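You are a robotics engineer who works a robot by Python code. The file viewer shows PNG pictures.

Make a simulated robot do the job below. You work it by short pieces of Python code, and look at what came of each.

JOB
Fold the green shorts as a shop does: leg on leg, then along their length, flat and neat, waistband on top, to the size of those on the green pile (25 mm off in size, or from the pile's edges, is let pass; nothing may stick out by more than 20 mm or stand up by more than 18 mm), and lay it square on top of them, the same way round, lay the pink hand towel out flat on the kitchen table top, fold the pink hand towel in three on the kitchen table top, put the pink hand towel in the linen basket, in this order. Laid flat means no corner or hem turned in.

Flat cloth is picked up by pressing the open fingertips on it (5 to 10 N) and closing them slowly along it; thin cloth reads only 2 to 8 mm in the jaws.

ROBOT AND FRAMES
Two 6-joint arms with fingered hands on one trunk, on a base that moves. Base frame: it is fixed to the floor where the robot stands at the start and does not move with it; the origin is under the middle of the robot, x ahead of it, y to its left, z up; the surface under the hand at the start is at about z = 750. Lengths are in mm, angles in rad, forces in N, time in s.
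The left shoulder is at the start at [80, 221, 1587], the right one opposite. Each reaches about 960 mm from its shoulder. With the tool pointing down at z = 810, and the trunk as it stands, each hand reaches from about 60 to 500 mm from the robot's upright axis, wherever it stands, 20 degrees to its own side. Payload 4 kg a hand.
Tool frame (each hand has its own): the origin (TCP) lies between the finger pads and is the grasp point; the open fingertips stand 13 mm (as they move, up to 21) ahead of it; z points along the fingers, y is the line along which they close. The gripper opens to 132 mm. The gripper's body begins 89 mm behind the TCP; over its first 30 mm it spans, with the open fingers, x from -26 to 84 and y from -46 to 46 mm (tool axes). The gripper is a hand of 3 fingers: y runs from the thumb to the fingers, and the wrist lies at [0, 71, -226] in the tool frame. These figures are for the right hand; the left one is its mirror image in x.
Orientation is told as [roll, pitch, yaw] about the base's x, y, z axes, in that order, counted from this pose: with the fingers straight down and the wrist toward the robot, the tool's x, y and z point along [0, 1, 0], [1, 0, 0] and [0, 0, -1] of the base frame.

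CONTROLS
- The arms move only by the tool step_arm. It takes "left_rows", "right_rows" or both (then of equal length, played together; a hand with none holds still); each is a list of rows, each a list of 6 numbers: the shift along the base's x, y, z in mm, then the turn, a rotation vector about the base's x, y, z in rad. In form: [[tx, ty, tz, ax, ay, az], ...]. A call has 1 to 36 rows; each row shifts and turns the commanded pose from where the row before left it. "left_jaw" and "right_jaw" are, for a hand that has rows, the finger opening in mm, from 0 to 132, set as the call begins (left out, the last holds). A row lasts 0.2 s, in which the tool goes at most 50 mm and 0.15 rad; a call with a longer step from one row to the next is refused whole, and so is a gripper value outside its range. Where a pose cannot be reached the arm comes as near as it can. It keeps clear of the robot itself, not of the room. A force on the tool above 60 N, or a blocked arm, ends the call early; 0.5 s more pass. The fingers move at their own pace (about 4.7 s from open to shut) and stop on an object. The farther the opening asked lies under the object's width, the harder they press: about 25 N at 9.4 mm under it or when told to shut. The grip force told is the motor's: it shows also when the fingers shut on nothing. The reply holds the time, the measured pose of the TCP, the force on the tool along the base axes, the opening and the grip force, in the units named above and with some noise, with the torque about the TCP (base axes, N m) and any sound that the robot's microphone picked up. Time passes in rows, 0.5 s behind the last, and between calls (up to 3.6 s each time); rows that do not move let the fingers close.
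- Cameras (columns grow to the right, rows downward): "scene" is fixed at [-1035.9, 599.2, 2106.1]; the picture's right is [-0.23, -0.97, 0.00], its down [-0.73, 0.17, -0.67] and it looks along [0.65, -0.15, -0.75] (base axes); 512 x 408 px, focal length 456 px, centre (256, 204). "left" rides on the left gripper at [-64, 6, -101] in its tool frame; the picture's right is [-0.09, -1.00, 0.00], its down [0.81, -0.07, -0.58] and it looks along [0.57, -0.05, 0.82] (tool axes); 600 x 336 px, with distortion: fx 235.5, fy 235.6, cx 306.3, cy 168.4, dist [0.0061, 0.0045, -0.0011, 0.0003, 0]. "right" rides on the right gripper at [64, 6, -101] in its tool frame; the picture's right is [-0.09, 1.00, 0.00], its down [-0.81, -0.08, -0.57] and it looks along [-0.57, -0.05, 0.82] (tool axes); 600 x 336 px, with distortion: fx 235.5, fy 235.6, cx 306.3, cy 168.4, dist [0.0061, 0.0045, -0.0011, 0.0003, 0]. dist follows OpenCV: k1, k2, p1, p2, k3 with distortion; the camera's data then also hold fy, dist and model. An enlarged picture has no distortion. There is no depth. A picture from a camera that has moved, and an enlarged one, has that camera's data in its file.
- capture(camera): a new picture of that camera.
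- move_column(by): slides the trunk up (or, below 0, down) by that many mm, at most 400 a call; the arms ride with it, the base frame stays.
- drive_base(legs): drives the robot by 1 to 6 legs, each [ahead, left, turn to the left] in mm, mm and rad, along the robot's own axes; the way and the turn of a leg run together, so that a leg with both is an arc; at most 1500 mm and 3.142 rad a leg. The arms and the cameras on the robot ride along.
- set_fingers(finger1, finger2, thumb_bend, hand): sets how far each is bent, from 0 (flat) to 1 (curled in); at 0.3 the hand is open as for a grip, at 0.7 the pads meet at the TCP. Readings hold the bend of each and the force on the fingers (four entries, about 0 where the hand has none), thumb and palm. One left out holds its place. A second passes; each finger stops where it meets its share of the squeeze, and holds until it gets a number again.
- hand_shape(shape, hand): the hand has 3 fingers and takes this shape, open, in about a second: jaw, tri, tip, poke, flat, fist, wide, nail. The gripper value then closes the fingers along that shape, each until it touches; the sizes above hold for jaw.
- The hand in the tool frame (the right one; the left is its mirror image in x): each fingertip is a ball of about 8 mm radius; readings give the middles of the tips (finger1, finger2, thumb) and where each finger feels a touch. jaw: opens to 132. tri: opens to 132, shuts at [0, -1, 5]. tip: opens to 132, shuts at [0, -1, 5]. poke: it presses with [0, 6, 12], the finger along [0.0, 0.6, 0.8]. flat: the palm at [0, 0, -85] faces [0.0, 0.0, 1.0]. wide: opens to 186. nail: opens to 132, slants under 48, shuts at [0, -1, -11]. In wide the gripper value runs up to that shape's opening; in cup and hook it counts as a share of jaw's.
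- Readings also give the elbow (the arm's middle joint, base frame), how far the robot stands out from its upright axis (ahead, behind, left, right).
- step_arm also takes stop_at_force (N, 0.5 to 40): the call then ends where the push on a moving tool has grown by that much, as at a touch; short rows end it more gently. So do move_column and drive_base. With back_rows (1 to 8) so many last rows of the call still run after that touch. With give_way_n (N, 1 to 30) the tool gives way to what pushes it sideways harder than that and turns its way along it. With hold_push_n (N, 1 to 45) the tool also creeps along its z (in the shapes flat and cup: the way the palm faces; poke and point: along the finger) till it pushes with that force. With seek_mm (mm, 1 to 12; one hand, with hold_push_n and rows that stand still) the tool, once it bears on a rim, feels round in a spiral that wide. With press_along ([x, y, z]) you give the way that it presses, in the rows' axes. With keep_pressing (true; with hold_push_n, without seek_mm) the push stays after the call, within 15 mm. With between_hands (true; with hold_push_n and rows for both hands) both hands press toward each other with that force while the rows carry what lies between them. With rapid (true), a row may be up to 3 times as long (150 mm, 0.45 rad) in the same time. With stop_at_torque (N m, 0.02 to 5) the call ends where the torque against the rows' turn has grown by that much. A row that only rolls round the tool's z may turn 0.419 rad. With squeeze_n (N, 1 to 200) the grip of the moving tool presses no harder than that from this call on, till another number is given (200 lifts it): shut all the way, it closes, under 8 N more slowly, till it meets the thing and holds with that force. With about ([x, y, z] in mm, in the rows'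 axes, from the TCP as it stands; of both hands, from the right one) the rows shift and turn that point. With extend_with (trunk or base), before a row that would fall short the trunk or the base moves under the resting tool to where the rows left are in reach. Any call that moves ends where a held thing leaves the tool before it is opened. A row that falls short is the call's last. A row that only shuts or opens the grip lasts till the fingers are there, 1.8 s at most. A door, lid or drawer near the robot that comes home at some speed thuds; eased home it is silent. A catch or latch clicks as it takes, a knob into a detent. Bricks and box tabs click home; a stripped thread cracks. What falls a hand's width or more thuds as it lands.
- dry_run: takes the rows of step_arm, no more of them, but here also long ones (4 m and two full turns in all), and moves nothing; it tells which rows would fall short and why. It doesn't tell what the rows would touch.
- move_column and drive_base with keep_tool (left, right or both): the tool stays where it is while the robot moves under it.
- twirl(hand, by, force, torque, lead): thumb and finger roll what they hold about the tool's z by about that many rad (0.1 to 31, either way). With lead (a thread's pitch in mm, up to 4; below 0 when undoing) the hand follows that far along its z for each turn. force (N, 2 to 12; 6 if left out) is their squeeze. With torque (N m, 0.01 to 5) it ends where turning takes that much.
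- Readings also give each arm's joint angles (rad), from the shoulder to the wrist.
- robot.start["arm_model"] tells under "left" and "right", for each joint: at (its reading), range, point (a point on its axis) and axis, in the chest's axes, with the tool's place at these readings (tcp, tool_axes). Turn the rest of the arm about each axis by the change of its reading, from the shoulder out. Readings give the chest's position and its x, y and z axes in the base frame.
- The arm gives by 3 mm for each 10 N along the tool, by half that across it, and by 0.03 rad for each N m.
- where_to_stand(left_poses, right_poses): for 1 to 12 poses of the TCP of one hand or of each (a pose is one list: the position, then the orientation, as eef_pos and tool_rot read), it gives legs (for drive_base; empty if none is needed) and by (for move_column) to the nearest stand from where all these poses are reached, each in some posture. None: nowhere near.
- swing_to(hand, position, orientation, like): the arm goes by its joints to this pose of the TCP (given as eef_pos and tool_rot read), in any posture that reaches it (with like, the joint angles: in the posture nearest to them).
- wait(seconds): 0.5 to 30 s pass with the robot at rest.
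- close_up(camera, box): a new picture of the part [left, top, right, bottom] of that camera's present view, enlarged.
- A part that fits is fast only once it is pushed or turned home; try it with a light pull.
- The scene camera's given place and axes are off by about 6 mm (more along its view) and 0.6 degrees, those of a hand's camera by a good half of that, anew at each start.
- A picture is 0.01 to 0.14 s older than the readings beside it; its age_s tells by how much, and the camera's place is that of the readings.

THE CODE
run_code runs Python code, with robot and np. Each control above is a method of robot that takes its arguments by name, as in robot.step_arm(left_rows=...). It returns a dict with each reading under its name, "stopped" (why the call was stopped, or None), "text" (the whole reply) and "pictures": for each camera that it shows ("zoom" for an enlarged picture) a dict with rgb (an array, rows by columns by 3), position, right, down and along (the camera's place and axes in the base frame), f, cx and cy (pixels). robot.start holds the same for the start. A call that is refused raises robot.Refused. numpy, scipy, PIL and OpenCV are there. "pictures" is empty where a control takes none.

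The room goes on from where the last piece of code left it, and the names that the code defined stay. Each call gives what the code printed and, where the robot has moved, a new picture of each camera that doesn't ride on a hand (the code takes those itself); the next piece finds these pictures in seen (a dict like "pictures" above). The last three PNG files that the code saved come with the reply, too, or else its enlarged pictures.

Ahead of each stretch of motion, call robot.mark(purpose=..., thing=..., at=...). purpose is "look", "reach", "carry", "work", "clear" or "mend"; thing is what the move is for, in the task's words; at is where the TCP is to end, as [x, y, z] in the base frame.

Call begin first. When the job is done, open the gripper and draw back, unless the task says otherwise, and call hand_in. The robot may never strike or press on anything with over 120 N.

Request:
begin()

```text
The code runs in /workdir/runs/start0.
clock: 0.0
left_eef_pos: [442.4, 594.0, 990.3]
left_tool_rot: [-0.002, 0.0, 0.002]
left_contact_force: [0.0, 0.0, 0.0]
left_torque: [0.0, 0.0, 0.0]
left_gripper_width: 131.9
left_gripper_force: 0.0
left_shape: jaw
left_bend: [0.3, 0.3, 0.3]
left_finger forces: [0.1, 0.0, 0.0, 0.0, 0.0, 0.1]
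left_fingertips: [[-12.5, 74.3, 5.0], [12.6, 74.7, 5.4], [0.4, -74.8, 3.8]]
left_joint angles: [0.712, 0.559, 0.0, 0.916, -0.478, -1.993, -0.794]
left_elbow: [255.0, 372.0, 1289.0]
right_eef_pos: [567.1, 1.7, 991.1]
right_tool_rot: [-0.002, 0.002, 0.0]
right_contact_force: [0.0, 0.0, 0.0]
right_torque: [0.0, 0.0, 0.0]
right_gripper_width: 131.9
right_gripper_force: 0.1
right_shape: jaw
right_bend: [0.3, 0.3, 0.3]
right_finger forces: [0.1, 0.0, 0.0, 0.0, 0.0, 0.0]
right_fingertips: [[11.4, 73.5, 5.5], [-12.2, 74.5, 5.4], [0.2, -74.5, 3.8]]
right_joint angles: [-0.379, 0.695, 0.0, 0.681, 0.267, -2.021, 0.414]
right_elbow: [330.0, -121.0, 1323.0]
trunk travel left (down, up): [-839.0, 1.0]
robot x, y, heading: [2.5, 0.3, 0.003]
stands out: [700.0, 290.0, 650.0, 310.0]
chest position: [4.8, 2.6, 1586.6]
chest axes: [[1.0, 0.0, -0.003], [0.0, 1.0, -0.0016], [0.003, 0.0016, 1.0]]
at 0 s; pictures: scene
```

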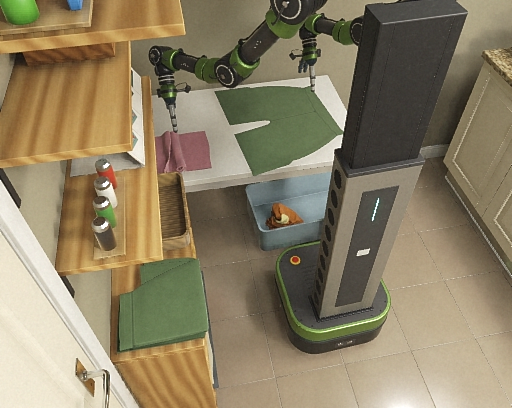

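```python
import numpy as np, cv2, json
from PIL import Image
print(robot.start.keys())
print({k:v for k,v in robot.start.items() if k not in('pictures','text')})
def save(p,name,scale=1):
    im=Image.fromarray(np.asarray(p['rgb']).astype(np.uint8))
    if scale!=1: im=im.resize((int(im.width*scale),int(im.height*scale)),Image.LANCZOS)
    im.save(name)
P={}
for c in ['scene','left','right']:
    r=robot.capture(camera=c); P[c]=r['pictures'][c]
    print(c,{k:v for k,v in P[c].items() if k!='rgb'})
    save(P[c],c+'.png',2)
```

```text
dict_keys(['stopped', 'text', 'clock', 'left_eef_pos', 'left_tool_rot', 'left_contact_force', 'left_torque', 'left_gripper_width', 'left_gripper_force', 'left_shape', 'left_bend', 'left_finger forces', 'left_fingertips', 'left_joint angles', 'left_elbow', 'right_eef_pos', 'right_tool_rot', 'right_contact_force', 'right_torque', 'right_gripper_width', 'right_gripper_force', 'right_shape', 'right_bend', 'right_finger forces', 'right_fingertips', 'right_joint angles', 'right_elbow', 'trunk travel left (down, up)', 'robot x, y, heading', 'stands out', 'chest position', 'chest axes', 'pictures', 'arm_model'])
{'stopped': None, 'clock': 0.0, 'left_eef_pos': [442.4, 594.0, 990.3], 'left_tool_rot': [-0.002, 0.0, 0.002], 'left_contact_force': [0.0, 0.0, 0.0], 'left_torque': [0.0, 0.0, 0.0], 'left_gripper_width': 131.9, 'left_gripper_force': 0.0, 'left_shape': 'jaw', 'left_bend': [0.3, 0.3, 0.3], 'left_finger forces': [0.1, 0.0, 0.0, 0.0, 0.0, 0.1], 'left_fingertips': [[-12.5, 74.3, 5.0], [12.6, 74.7, 5.4], [0.4, -74.8, 3.8]], 'left_joint angles': [0.712, 0.559, 0.0, 0.916, -0.478, -1.993, -0.794], 'left_elbow': [255.0, 372.0, 1289.0], 'right_eef_pos': [567.1, 1.7, 991.1], 'right_tool_rot': [-0.002, 0.002, 0.0], 'right_contact_force': [0.0, 0.0, 0.0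], 'right_torque': [0.0, 0.0, 0.0], 'right_gripper_width': 131.9, 'right_gripper_force': 0.1, 'right_shape': 'jaw', 'right_bend': [0.3, 0.3, 0.3], 'right_finger forces': [0.1, 0.0, 0.0, 0.0, 0.0, 0.0], 'right_fingertips': [[11.4, 73.5, 5.5], [-12.2, 74.5, 5.4], [0.2, -74.5, 3.8]], 'right_joint angles': [-0.379, 0.695, 0.0, 0.681, 0.267, -2.021, 0.414], 'right_elbow': [330.0, -121.0, 1323.0], 'trunk travel left (down, up)': [-839.0, 1.0], 'robot x, y, heading': [2.5, 0.3, 0.003], 'stands out': [700.0, 290.0, 650.0, 310.0], 'chest position': [4.8, 2.6, 1586.6], 'chest axes': [[1.0, 0.0, -0.003], [0.0, 1.0, -0.0016], [0.003, 0.0016, 1.0]], 'arm_model': {'left': {'at': [0.71297, 0.55903, 0.0, 0.91595, -0.47752, -1.99264, -0.79325], 'range': [[-1.8675, 1.8675], [-1.15192, 2.16421], [0.0, 0.0], [0.03491, 2.56563], [-2.86234, 2.86234], [-2.00713, 2.00713], [-3.00197, 3.00197]], 'point': [[74.9, 218.1, 104.3], [75.2, 218.2, 0.7], [120.7, 257.4, -94.4], [250.9, 369.8, -296.3], [330.7, 438.8, -344.1], [505.9, 590.3, -365.6], [461.2, 590.3, -419.5]], 'axis': [[-0.003, -0.0016, 1.0], [0.654, -0.7565, 0.0007], [0.0, 0.0, 0.0], [0.654, -0.7565, 0.0007], [-0.7533, -0.6512, 0.0923], [0.549, -0.6998, -0.4569], [0.6388, -0.0012, 0.7694]], 'slides': [False, False, False, False, False, False, False], 'tcp': [436.4, 590.7, -591.6], 'tool_axes': [[-0.001, 1.0, 0.0024], [1.0, 0.001, 0.0052], [0.0052, 0.0024, -1.0]]}, 'right': {'at': [-0.37891, 0.69394, 0.0, 0.67998, 0.26704, -2.02092, 0.41417], 'range': [[-1.8675, 1.8675], [-1.15192, 2.16421], [0.0, 0.0], [0.03491, 2.56563], [-2.86234, 2.86234], [-2.00713, 2.00713], [-3.00197, 3.00197]], 'point': [[74.9, -223.6, 103.6], [75.2, -223.4, 0.0], [142.3, -196.7, -86.2], [325.9, -123.5, -263.1], [418.9, -86.4, -321.4], [630.9, -2.0, -366.1], [586.2,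 -1.9, -419.9]], 'axis': [[0.003, 0.0016, -1.0], [0.37, -0.929, -0.0004], [0.0, 0.0, 0.0], [0.37, -0.929, -0.0004], [0.9117, 0.3631, -0.1923], [0.3096, -0.9148, -0.2594], [-0.6398, 0.0014, -0.7685]], 'slides': [False, False, False, False, False, False, False], 'tcp': [561.1, -1.5, -592.0], 'tool_axes': [[-0.0004, 1.0, 0.0021], [1.0, 0.0004, 0.0038], [0.0038, 0.0021, -1.0]]}}}
scene {'position': array([-1035.9,   599.2,  2106.1]), 'right': array([-0.225 , -0.9744,  0.    ]), 'down': array([-0.7269,  0.1678, -0.6659]), 'along': array([ 0.6489, -0.1498, -0.746 ]), 'f': 455.7, 'cx': 256.0, 'cy': 204.0, 'age_s': 0.074}
left {'position': array([ 449. ,  529.5, 1091. ]), 'right': array([-0.9956, -0.0942,  0.0014]), 'down': array([-0.0762,  0.8144,  0.5754]), 'along': array([-0.0553,  0.5727, -0.8179]), 'f': 235.5, 'cx': 306.3, 'cy': 168.4, 'fy': 235.6, 'dist': array([ 0.0061,  0.0045, -0.0011,  0.0003,  0.    ]), 'model': 'radial', 'age_s': 0.069}
right {'position': array([ 573.4,   67. , 1091.6]), 'right': array([ 0.9957, -0.0921, -0.0025]), 'down': array([-0.0739, -0.8144,  0.5755]), 'along': array([-0.0551, -0.5729, -0.8178]), 'f': 235.5, 'cx': 306.3, 'cy': 168.4, 'fy': 235.6, 'dist': array([ 0.0061,  0.0045, -0.0011,  0.0003,  0.    ]), 'model': 'radial', 'age_s': 0.072}
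at 0 s; pictures: scene.png, left.png, right.png
```

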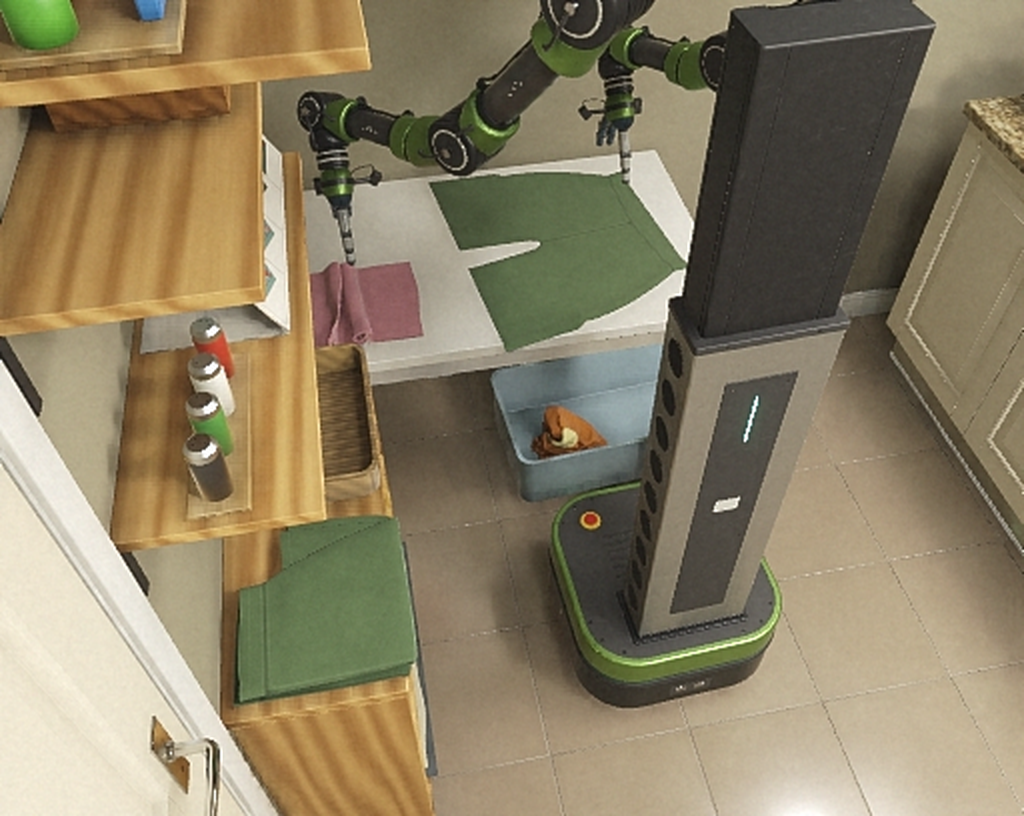

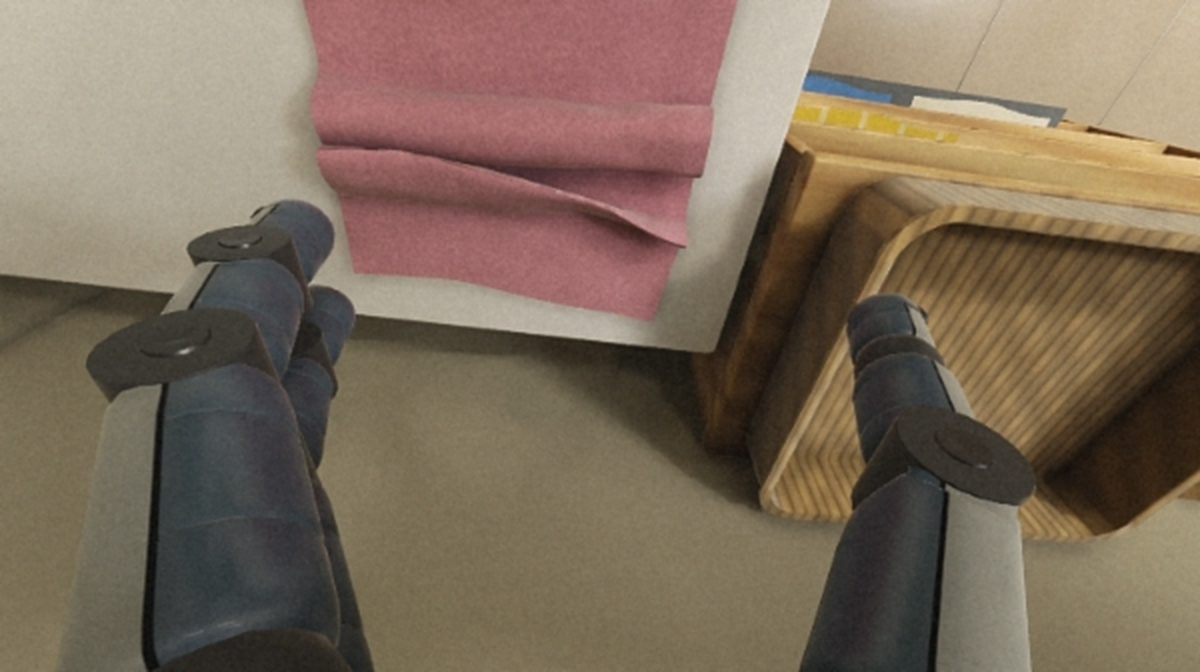

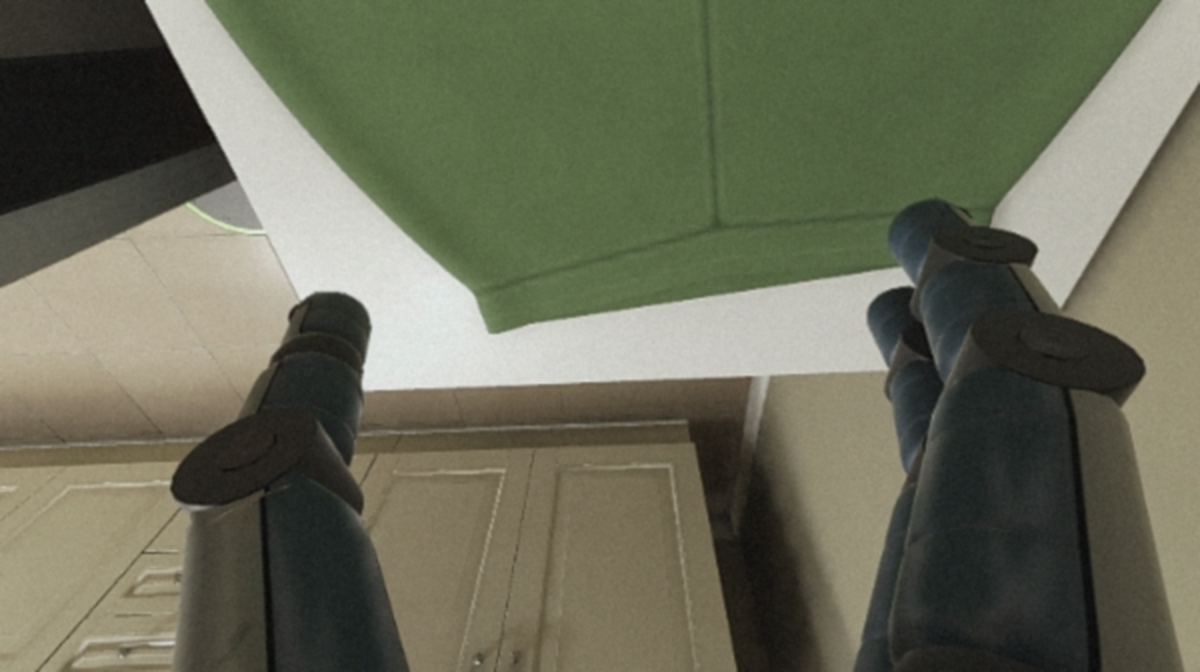

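```python
def ray(p,u,v):
    f=p['f']; fy=p.get('fy',f)
    x=(u-p['cx'])/f; y=(v-p['cy'])/fy
    if 'dist' in p and p['dist'] is not None:
        K=np.array([[f,0,p['cx']],[0,fy,p['cy']],[0,0,1]])
        x,y=cv2.undistortPoints(np.array([[[u,v]]],float),K,np.array(p['dist']))[0,0]
    d=np.array(p['along'])+x*np.array(p['right'])+y*np.array(p['down'])
    return np.array(p['position'],float),d/np.linalg.norm(d)
def bp(p,u,v,z):
    o,d=ray(p,u,v); return o+d*(z-o[2])/d[2]
def proj(p,X):
    X=np.asarray(X,float); d=X-np.array(p['position'])
    zc=d@np.array(p['along']); x=d@np.array(p['right'])/zc; y=d@np.array(p['down'])/zc
    if 'dist' in p and p['dist'] is not None:
        k1,k2,p1,p2,k3=p['dist']; r2=x*x+y*y; s=1+k1*r2+k2*r2*r2+k3*r2**3
        x,y=x*s+2*p1*x*y+p2*(r2+2*x*x), y*s+p1*(r2+2*y*y)+2*p2*x*y
    return np.stack([p['cx']+p['f']*x,p['cy']+p.get('fy',p['f'])*y],-1), zc
def tri(obs):
    A=np.zeros((3,3));b=np.zeros(3)
    for p,u,v in obs:
        o,d=ray(p,u,v); M=np.eye(3)-np.outer(d,d); A+=M;b+=M@o
    X=np.linalg.solve(A,b)
    return X,[round(float(np.linalg.norm(np.cross(X-ray(p,u,v)[0],ray(p,u,v)[1]))),1) for p,u,v in obs]
def zoom(cam,box,name=None):
    r=robot.close_up(camera=cam,box=box); p=r['pictures']['zoom']
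    if name: save(p,name)
    return p
Z1=zoom('scene',[200,60,360,190],'z1.png')
Z2=zoom('scene',[100,240,240,370],'z2.png')
Z3=zoom('scene',[130,110,260,270],'z3.png')
for z in (Z1,Z2,Z3): print(z['rgb'].shape,{k:v for k,v in z.items() if k!='rgb'})
```

```text
(408, 512, 3) {'position': array([-1035.9,   599.2,  2106.1]), 'right': array([-0.225 , -0.9744,  0.    ]), 'down': array([-0.7269,  0.1678, -0.6659]), 'along': array([ 0.6489, -0.1498, -0.746 ]), 'f': 1430.2, 'cx': 180.7, 'cy': 451.9, 'age_s': 0.074}
(408, 512, 3) {'position': array([-1035.9,   599.2,  2106.1]), 'right': array([-0.225 , -0.9744,  0.    ]), 'down': array([-0.7269,  0.1678, -0.6659]), 'along': array([ 0.6489, -0.1498, -0.746 ]), 'f': 1430.2, 'cx': 525.9, 'cy': -113.0, 'age_s': 0.074}
(408, 512, 3) {'position': array([-1035.9,   599.2,  2106.1]), 'right': array([-0.225 , -0.9744,  0.    ]), 'down': array([-0.7269,  0.1678, -0.6659]), 'along': array([ 0.6489, -0.1498, -0.746 ]), 'f': 1162.1, 'cx': 411.5, 'cy': 239.7, 'age_s': 0.074}
at 0 s; pictures: z1.png, z2.png, z3.png
```

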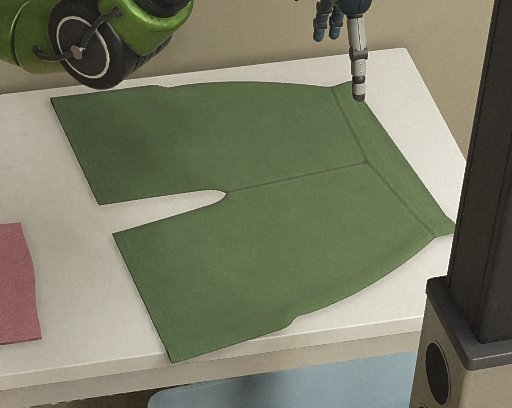

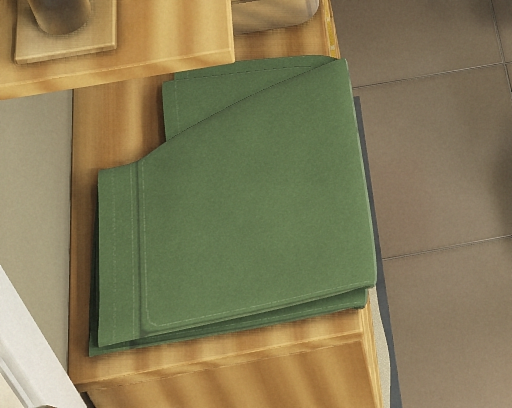

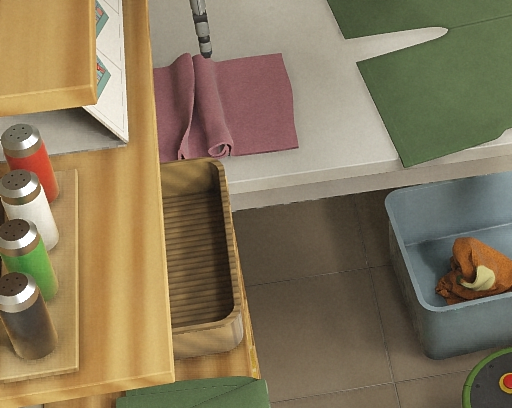

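```python
from PIL import ImageDraw
def ortho(p,xr,yr,z,s=1.0,grid=50,name=None,pts=None):
    # picture: up = +x, left = +y
    xs=np.arange(xr[1],xr[0],-1/s); ys=np.arange(yr[1],yr[0],-1/s)
    Y,X=np.meshgrid(ys,xs)
    W=np.stack([X,Y,np.full_like(X,z)],-1)
    uv,zc=proj(p,W)
    uv[zc<=1]=-100
    im=cv2.remap(np.asarray(p['rgb']).astype(np.uint8),uv[...,0].astype(np.float32)-0.0,uv[...,1].astype(np.float32)-0.0,cv2.INTER_CUBIC)
    I=Image.fromarray(im)
    if grid:
        d=ImageDraw.Draw(I,'RGBA')
        for x in np.arange(np.ceil(xr[0]/grid)*grid,xr[1],grid):
            r=(xr[1]-x)*s; d.line([(0,r),(I.width,r)],fill=(255,255,0,70)); d.text((2,r-11),str(int(x)),fill=(255,255,0,255))
        for y in np.arange(np.ceil(yr[0]/grid)*grid,yr[1],grid):
            c=(yr[1]-y)*s; d.line([(c,0),(c,I.height)],fill=(255,255,0,70)); d.text((c+2,2),str(int(y)),fill=(255,255,0,255))
    if pts is not None:
        d=ImageDraw.Draw(I,'RGBA')
        for q in pts:
            c=(yr[1]-q[1])*s; r=(xr[1]-q[0])*s; d.ellipse([c-3,r-3,c+3,r+3],outline=(255,0,0,255))
    if name: I.save(name)
    return I
ortho(Z1,(250,1000),(-350,450),750,1.3,name='o1.png')
ortho(P['right'],(250,1000),(-400,200),750,1.3,name='o2.png')
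ortho(P['left'],(0,1000),(400,1000),750,1.1,name='o3.png')
for n,(u,v) in dict(hemfarout=(51,98),hemfarin=(99,205),hemnearin=(112,234),hemnearout=(171,364),crotch=(227,194),wbnear=(455,233),seamwb=(366,162),wbfar=(352,81),tabfarR=(405,48)).items():
    print(n,bp(Z1,u,v,750).round())
```

```text
hemfarout [945. 359. 750.]
hemfarin [656. 335. 750.]
hemnearin [585. 329. 750.]
hemnearout [301. 304. 750.]
crotch [638. 141. 750.]
wbnear [ 474. -164.  750.]
seamwb [667. -89. 750.]
wbfar [ 881. -134.  750.]
tabfarR [ 954. -251.  750.]
at 0 s; pictures: o1.png, o2.png, o3.png
```

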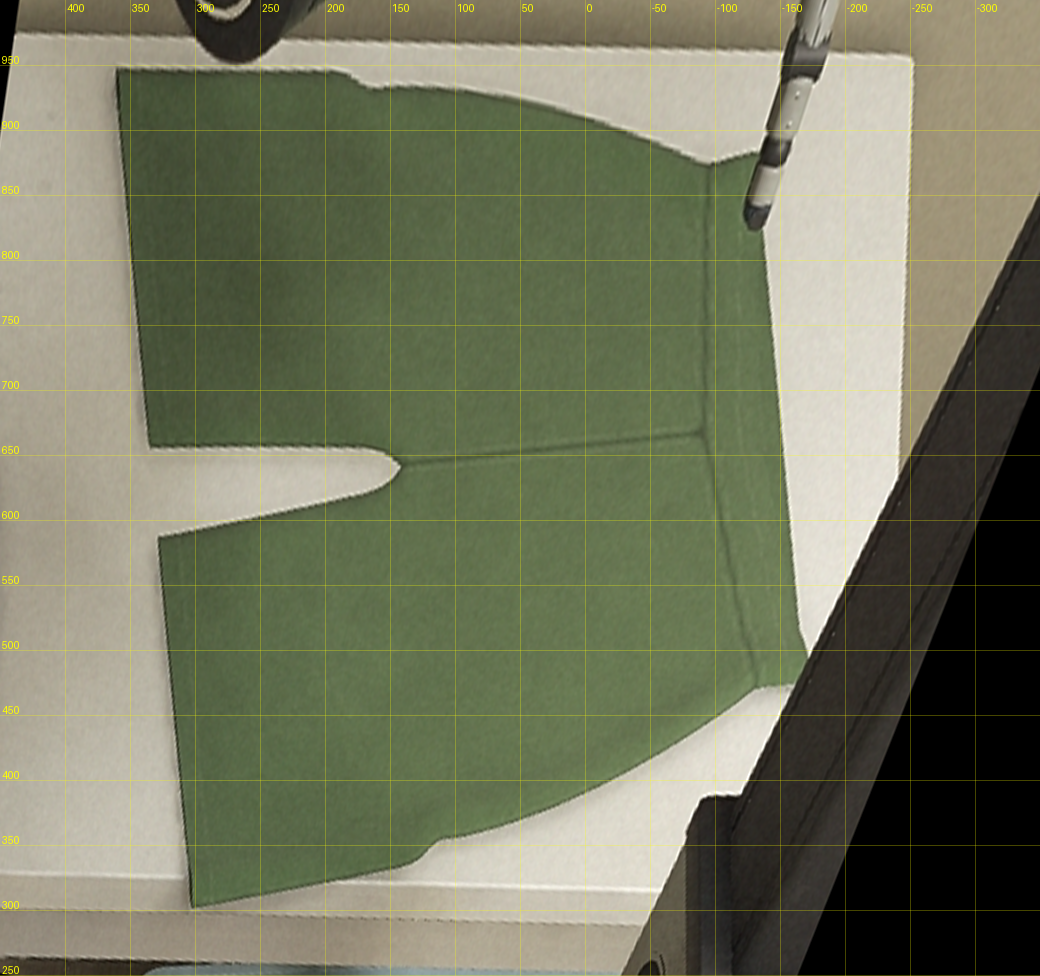

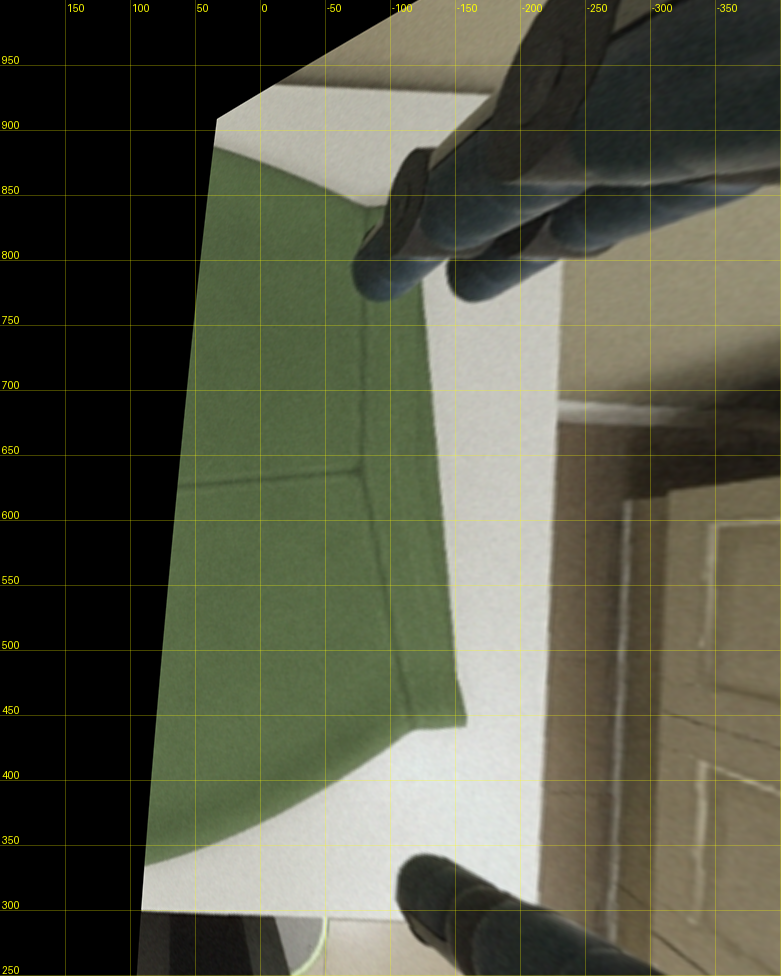

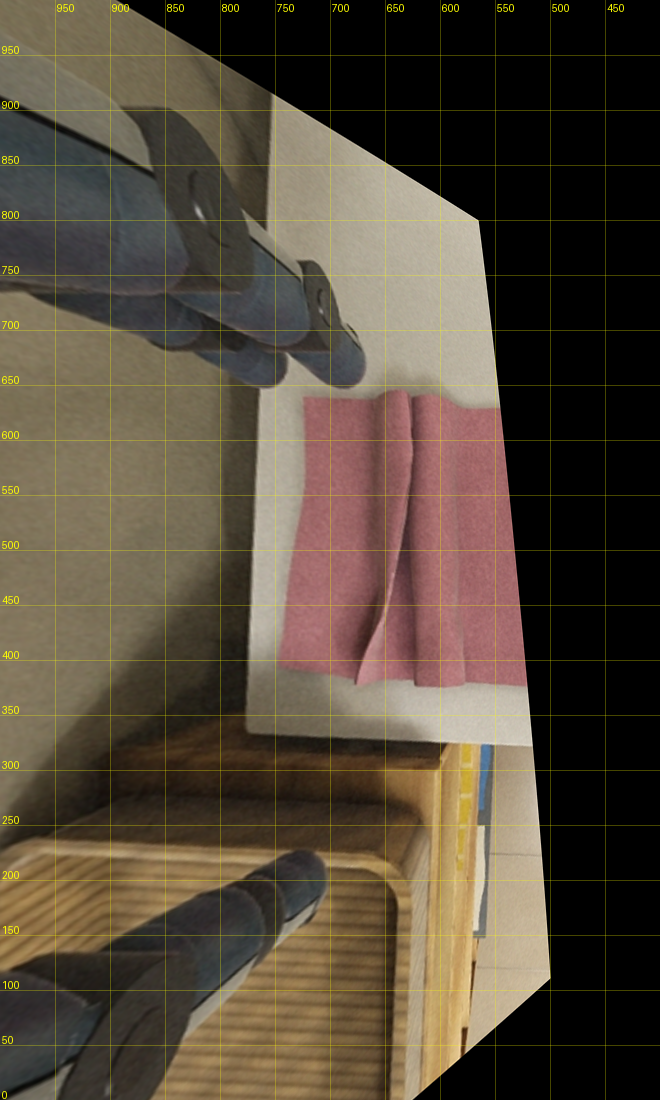

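```python
ZA=zoom('scene',[280,40,365,108]); ZB=zoom('scene',[140,100,225,180]); ZC=zoom('scene',[290,95,375,163])
save(ZA,'za.png',2);save(ZB,'zb.png',2);save(ZC,'zc.png',2)
for z in (ZA,ZB,ZC): print(z['f'],z['cx'],z['cy'])
print(proj(ZA,[492.6,1.9,987.3]),proj(ZA,[567.1+73.5,1.7+11.4,991.1-5.5]),proj(ZA,[567.1+74.5,1.7-12.2,991.1-5.5]))
print(proj(ZB,[442.4-74.8,594.4,986.5]))
```

```text
2734.3 -143.0 984.0
2324.1 630.8 530.4
2734.3 -203.0 654.0
(array([196.79468683, 318.55143791]), np.float64(1915.94399)) (array([120.5427984 , 208.04582497]), np.float64(2011.5716300000001)) (array([150.8835753 , 203.29878298]), np.float64(2015.75581))
(array([216.84035498, 163.86573394]), np.float64(1746.67179))
at 0 s; pictures: za.png, zb.png, zc.png
```

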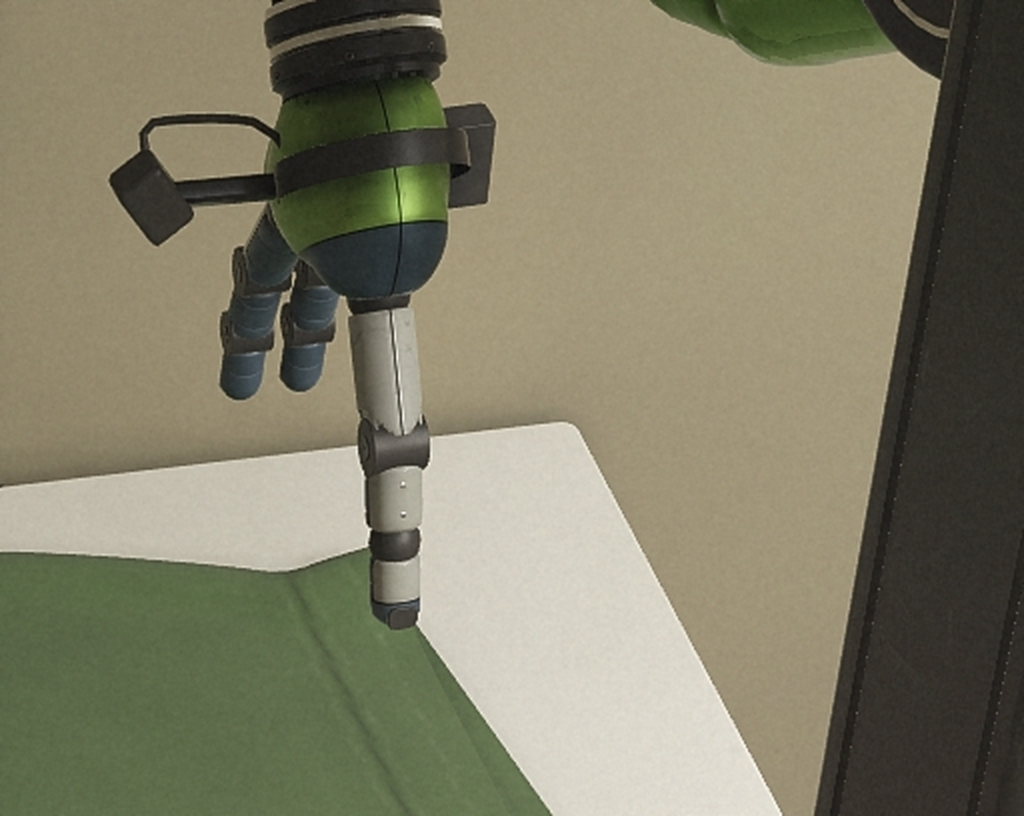

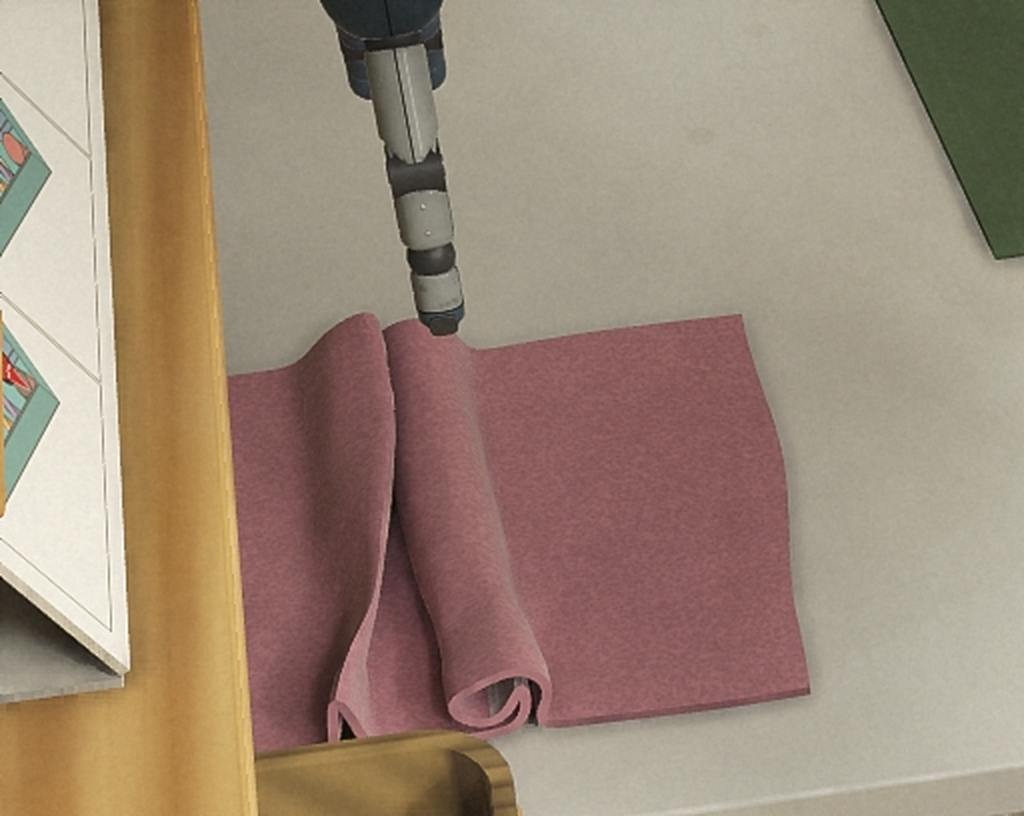

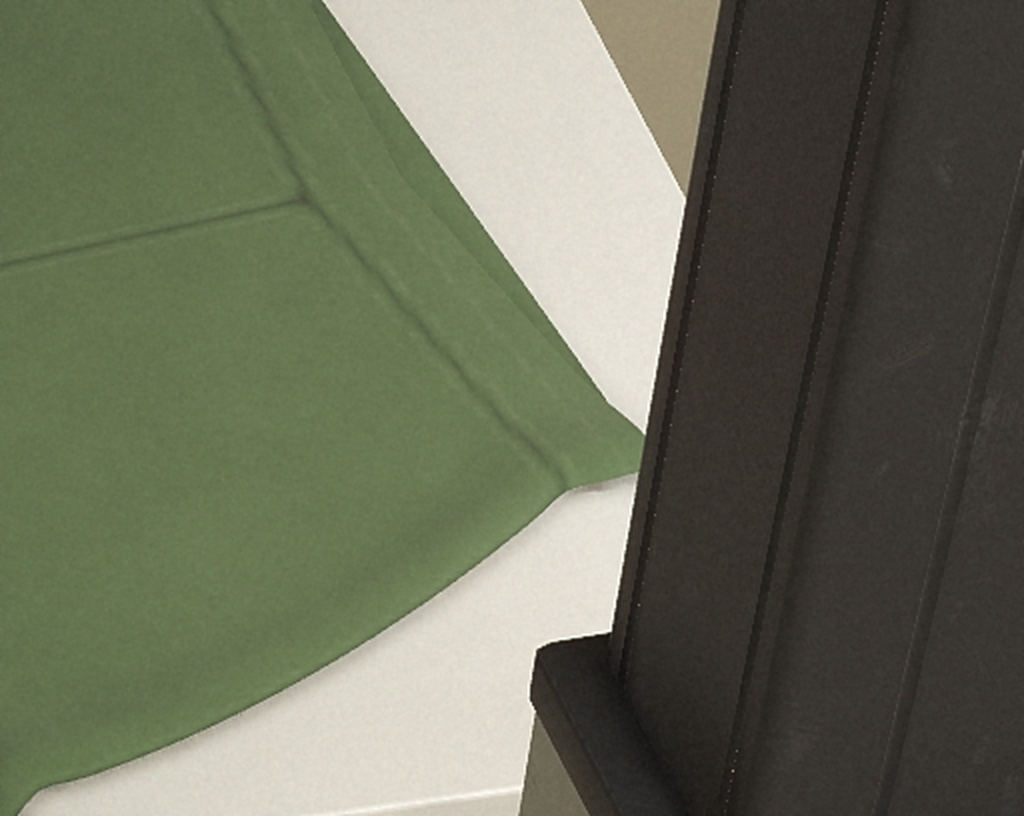

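```python
from scipy.optimize import least_squares
from scipy.spatial.transform import Rotation as Rot
R0=np.array([[0,1,0],[1,0,0],[0,0,-1.]]).T
def Rtool(rpy): return Rot.from_euler('xyz',rpy).as_matrix()@R0
def corr(p,w,t):
    q=dict(p); R=Rot.from_rotvec(w).as_matrix()
    for k in('right','down','along'): q[k]=R@np.array(p[k])
    q['position']=np.array(p['position'])+t
    return q
S=robot.start
def tips(r,h): 
    R=Rtool(r[h+'_tool_rot']); return [np.array(r[h+'_eef_pos'])+R@np.array(t) for t in r[h+'_fingertips']]
tr=tips(S,'right'); tl=tips(S,'left')
for h,t in(('right',tr),('left',tl)):
    print(h,[ (proj(P[h],x)[0]*2).round() for x in t])
known=[(ZA,tr[0],(120.5,190),1.5),(ZA,tr[1],(150.5,185.5),1.5),(ZA,tr[2],(197.5,302),3),(ZB,tl[2],(220,155),3)]
shared=[((ZC,152.5,100.5),('right',358.5,114),753),((ZC,283.5,245),('right',238,147),753),((ZA,143.5,286),('right',496.5,105),753)]
def res(x):
    r=[]
    ws,ts=x[:3],x[3:6]; 
    cams={'right':corr(P['right'],x[6:9],x[9:12]),'left':corr(P['left'],x[12:15],x[15:18])}; dz=x[18]
    for z,X,uv,s in known: r+=list((proj(corr(z,ws,ts),X)[0]-uv)/s)
    for (z,u,v),(h,a,b),zz in shared:
        r+=list((bp(corr(z,ws,ts),u,v,zz+dz)-bp(cams[h],a,b,zz+dz))[:2]/2.5)
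    # table front edge
    a=bp(corr(Z3,ws,ts),235,194,750+dz); b=bp(corr(ZC,ws,ts),250,395,750+dz)
    n=np.cross(b-a,[0,0,1]); n/=np.linalg.norm(n)
    for h,u,v in(('left',410,10),('left',362,165),('right',80,10),('right',146,145)):
        r.append((bp(cams[h],u,v,750+dz)-a)@n/4)
    r+=list(ws/0.007)+list(ts/5)+list(x[6:9]/0.004)+list(x[9:12]/2.5)+list(x[12:15]/0.004)+list(x[15:18]/2.5)+[dz/6]
    return np.array(r)
o=least_squares(res,np.zeros(19),x_scale=[.01]*3+[5]*3+[.01]*3+[5]*3+[.01]*3+[5]*3+[5])
print(o.x.round(4)); print(o.fun.round(1))
WS,TS=o.x[:3],o.x[3:6]
def SC(p): return corr(p,WS,TS)
```

```text
right [array([912., 245.]), array([892., 326.]), array([337., 333.])]
left [array([308., 238.]), array([334., 324.]), array([891., 332.])]
[ 1.5900e-02  8.0000e-04 -1.0200e-02  9.8310e-01  1.2780e-01 -6.3870e-01
  3.0000e-04 -6.2000e-03  1.5000e-03  4.4961e+00 -8.8630e-01 -1.1784e+00
  7.0000e-04  5.7000e-03  1.9000e-03 -5.5964e+00  5.2400e-02  2.0576e+00
 -5.7236e+00]
[-0.2  0.1 -0.  -0.5  0.4 -0.9  0.5  2.1 -0.2  0.   1.1  0.2  0.4 -0.6
 -1.5 -2.1 -0.8  1.7  2.3  0.1 -1.5  0.2  0.  -0.1  0.1 -1.6  0.4  1.8
 -0.4 -0.5  0.2  1.4  0.5 -2.2  0.   0.8 -1. ]
at 0 s; pictures: none, as the robot has not moved
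```

```python
def draw_balls(p,T,name,sc=2,rad=8):
    im=Image.fromarray(p['rgb'].astype(np.uint8)); im=im.resize((im.width*sc,im.height*sc),Image.LANCZOS); d=ImageDraw.Draw(im)
    for X in T:
        v=X-p['position']; v/=np.linalg.norm(v); a=np.cross(v,[0.3,0.5,0.8]); a/=np.linalg.norm(a); b=np.cross(v,a)
        pts=[(proj(p,X+rad*(a*np.cos(t)+b*np.sin(t)))[0]+0.5)*sc for t in np.linspace(0,2*np.pi,40)]
        d.line([tuple(q) for q in pts],fill=(255,0,0))
    im.save(name); return im
draw_balls(P['right'],tr,'a.png');draw_balls(P['left'],tl,'b.png')
ortho(SC(Z3),(100,800),(150,800),750,1.4,name='o1.png')
```

```text
at 0 s; pictures: a.png, b.png, o1.png
```

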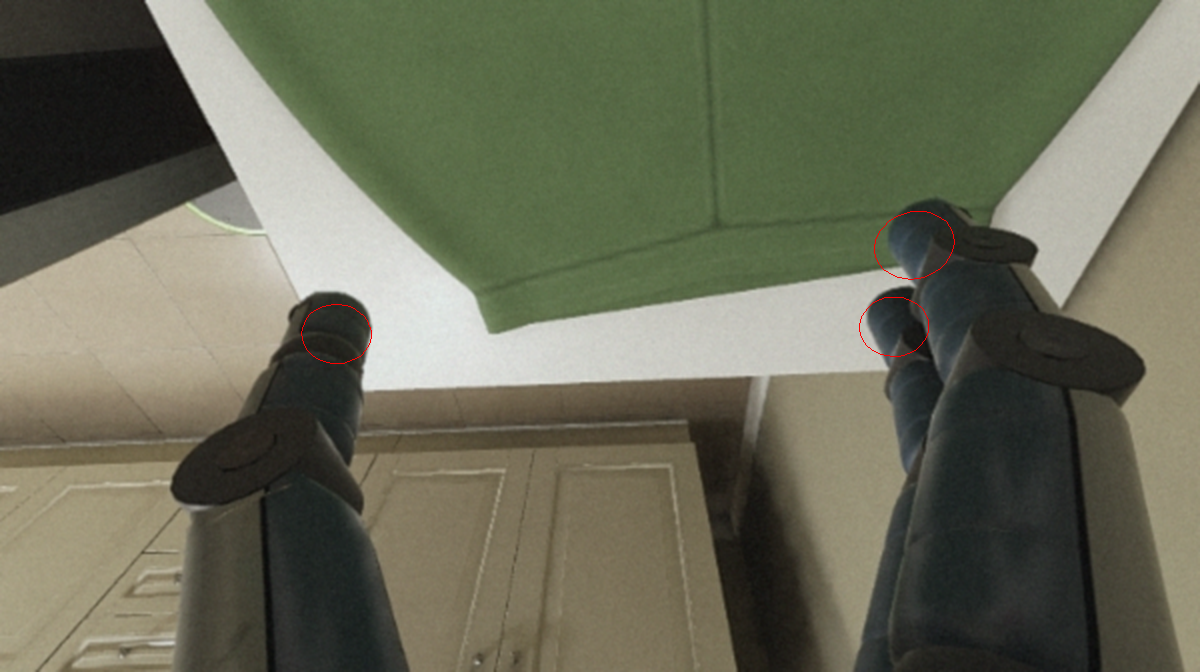

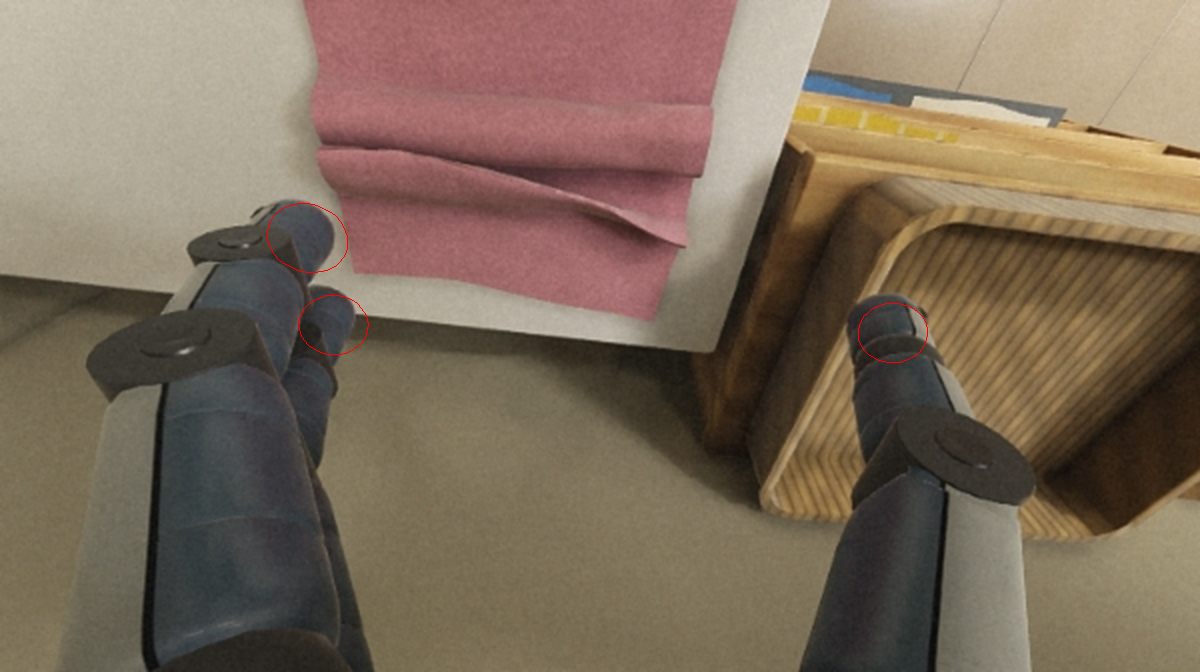

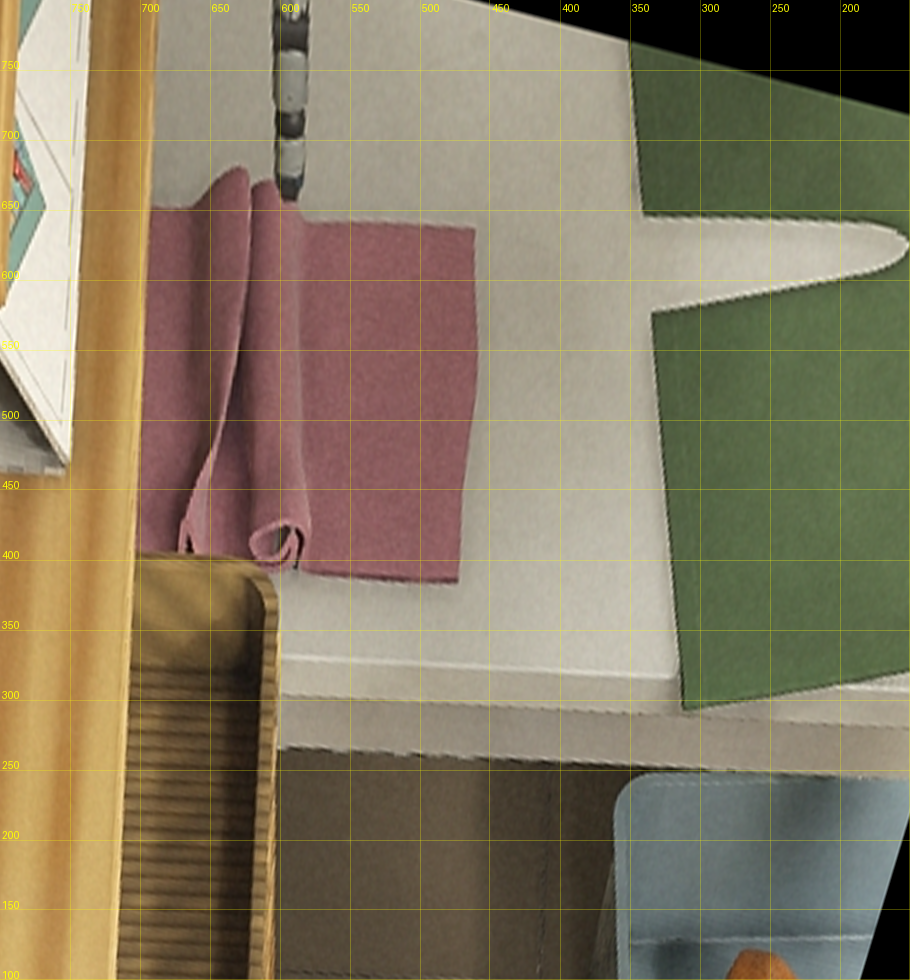

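```python
def linedist(X,a,b):
    n=np.cross(b-a,[0,0,1]); n/=np.linalg.norm(n); return (X-a)@n
def res(x):
    r=[]
    ws,ts=x[:3],x[3:6]; 
    cams={'right':corr(P['right'],x[6:9],x[9:12]),'left':corr(P['left'],x[12:15],x[15:18])}; dz=x[18]
    C=lambda z:corr(z,ws,ts)
    for z,X,uv,s in known: r+=list((proj(C(z),X)[0]-uv)/s)
    for (z,u,v),(h,a,b),zz in shared:
        r+=list((bp(C(z),u,v,zz+dz)-bp(cams[h],a,b,zz+dz))[:2]/2.5)
    a=bp(C(ZB),325,401,750+dz); b=bp(C(ZC),250,396,750+dz)
    for h,u,v in(('left',410,10),('left',362,165),('right',80,10),('right',146,145)):
        r.append(linedist(bp(cams[h],u,v,750+dz),a,b)/4)
    a=bp(C(ZB),250,172.5,754+dz); b=bp(C(ZB),370,157,754+dz)
    r.append(linedist(bp(cams['left'],153,4,754+dz),a,b)/2.5)
    a=bp(C(ZB),280,359,754+dz); b=bp(C(ZB),404,344,754+dz)
    r.append(linedist(bp(cams['left'],366,4,754+dz),a,b)/2.5)
    r+=list(ws/0.007)+list(ts/5)+list(x[6:9]/0.004)+list(x[9:12]/2.5)+list(x[12:15]/0.004)+list(x[15:18]/2.5)+[dz/8]
    return np.array(r)
o=least_squares(res,np.zeros(19),x_scale=[.01]*3+[5]*3+[.01]*3+[5]*3+[.01]*3+[5]*3+[5])
np.set_printoptions(suppress=True,linewidth=160)
print(o.x.round(4)); print(o.fun.round(1))
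WS,TS=o.x[:3],o.x[3:6]
ZD=zoom('scene',[110,280,230,408]); save(ZD,'a.png',2)
ZE=zoom('scene',[130,150,240,280]); save(ZE,'b.png',2)
ZF=zoom('scene',[230,150,360,280]); save(ZF,'c.png',2)
```

```text
[ 0.0068  0.004  -0.0039 -0.2146  0.4219  0.501  -0.0013 -0.0009  0.0009  0.4831 -1.047   1.6135 -0.0006  0.0002 -0.0015 -0.3186  0.0291 -0.9632  1.7319]
[ 0.   0.4  0.3 -0.1  0.1 -0.5 -0.4 -0.4 -0.7  0.   0.5 -0.4  0.7 -0.1  0.1  1.7 -0.5  0.1 -0.3 -1.   1.   0.6 -0.6 -0.   0.1  0.1 -0.3 -0.2  0.2  0.2 -0.4
  0.6 -0.1  0.  -0.4 -0.1  0.  -0.4  0.2]
at 0 s; pictures: a.png, b.png, c.png
```

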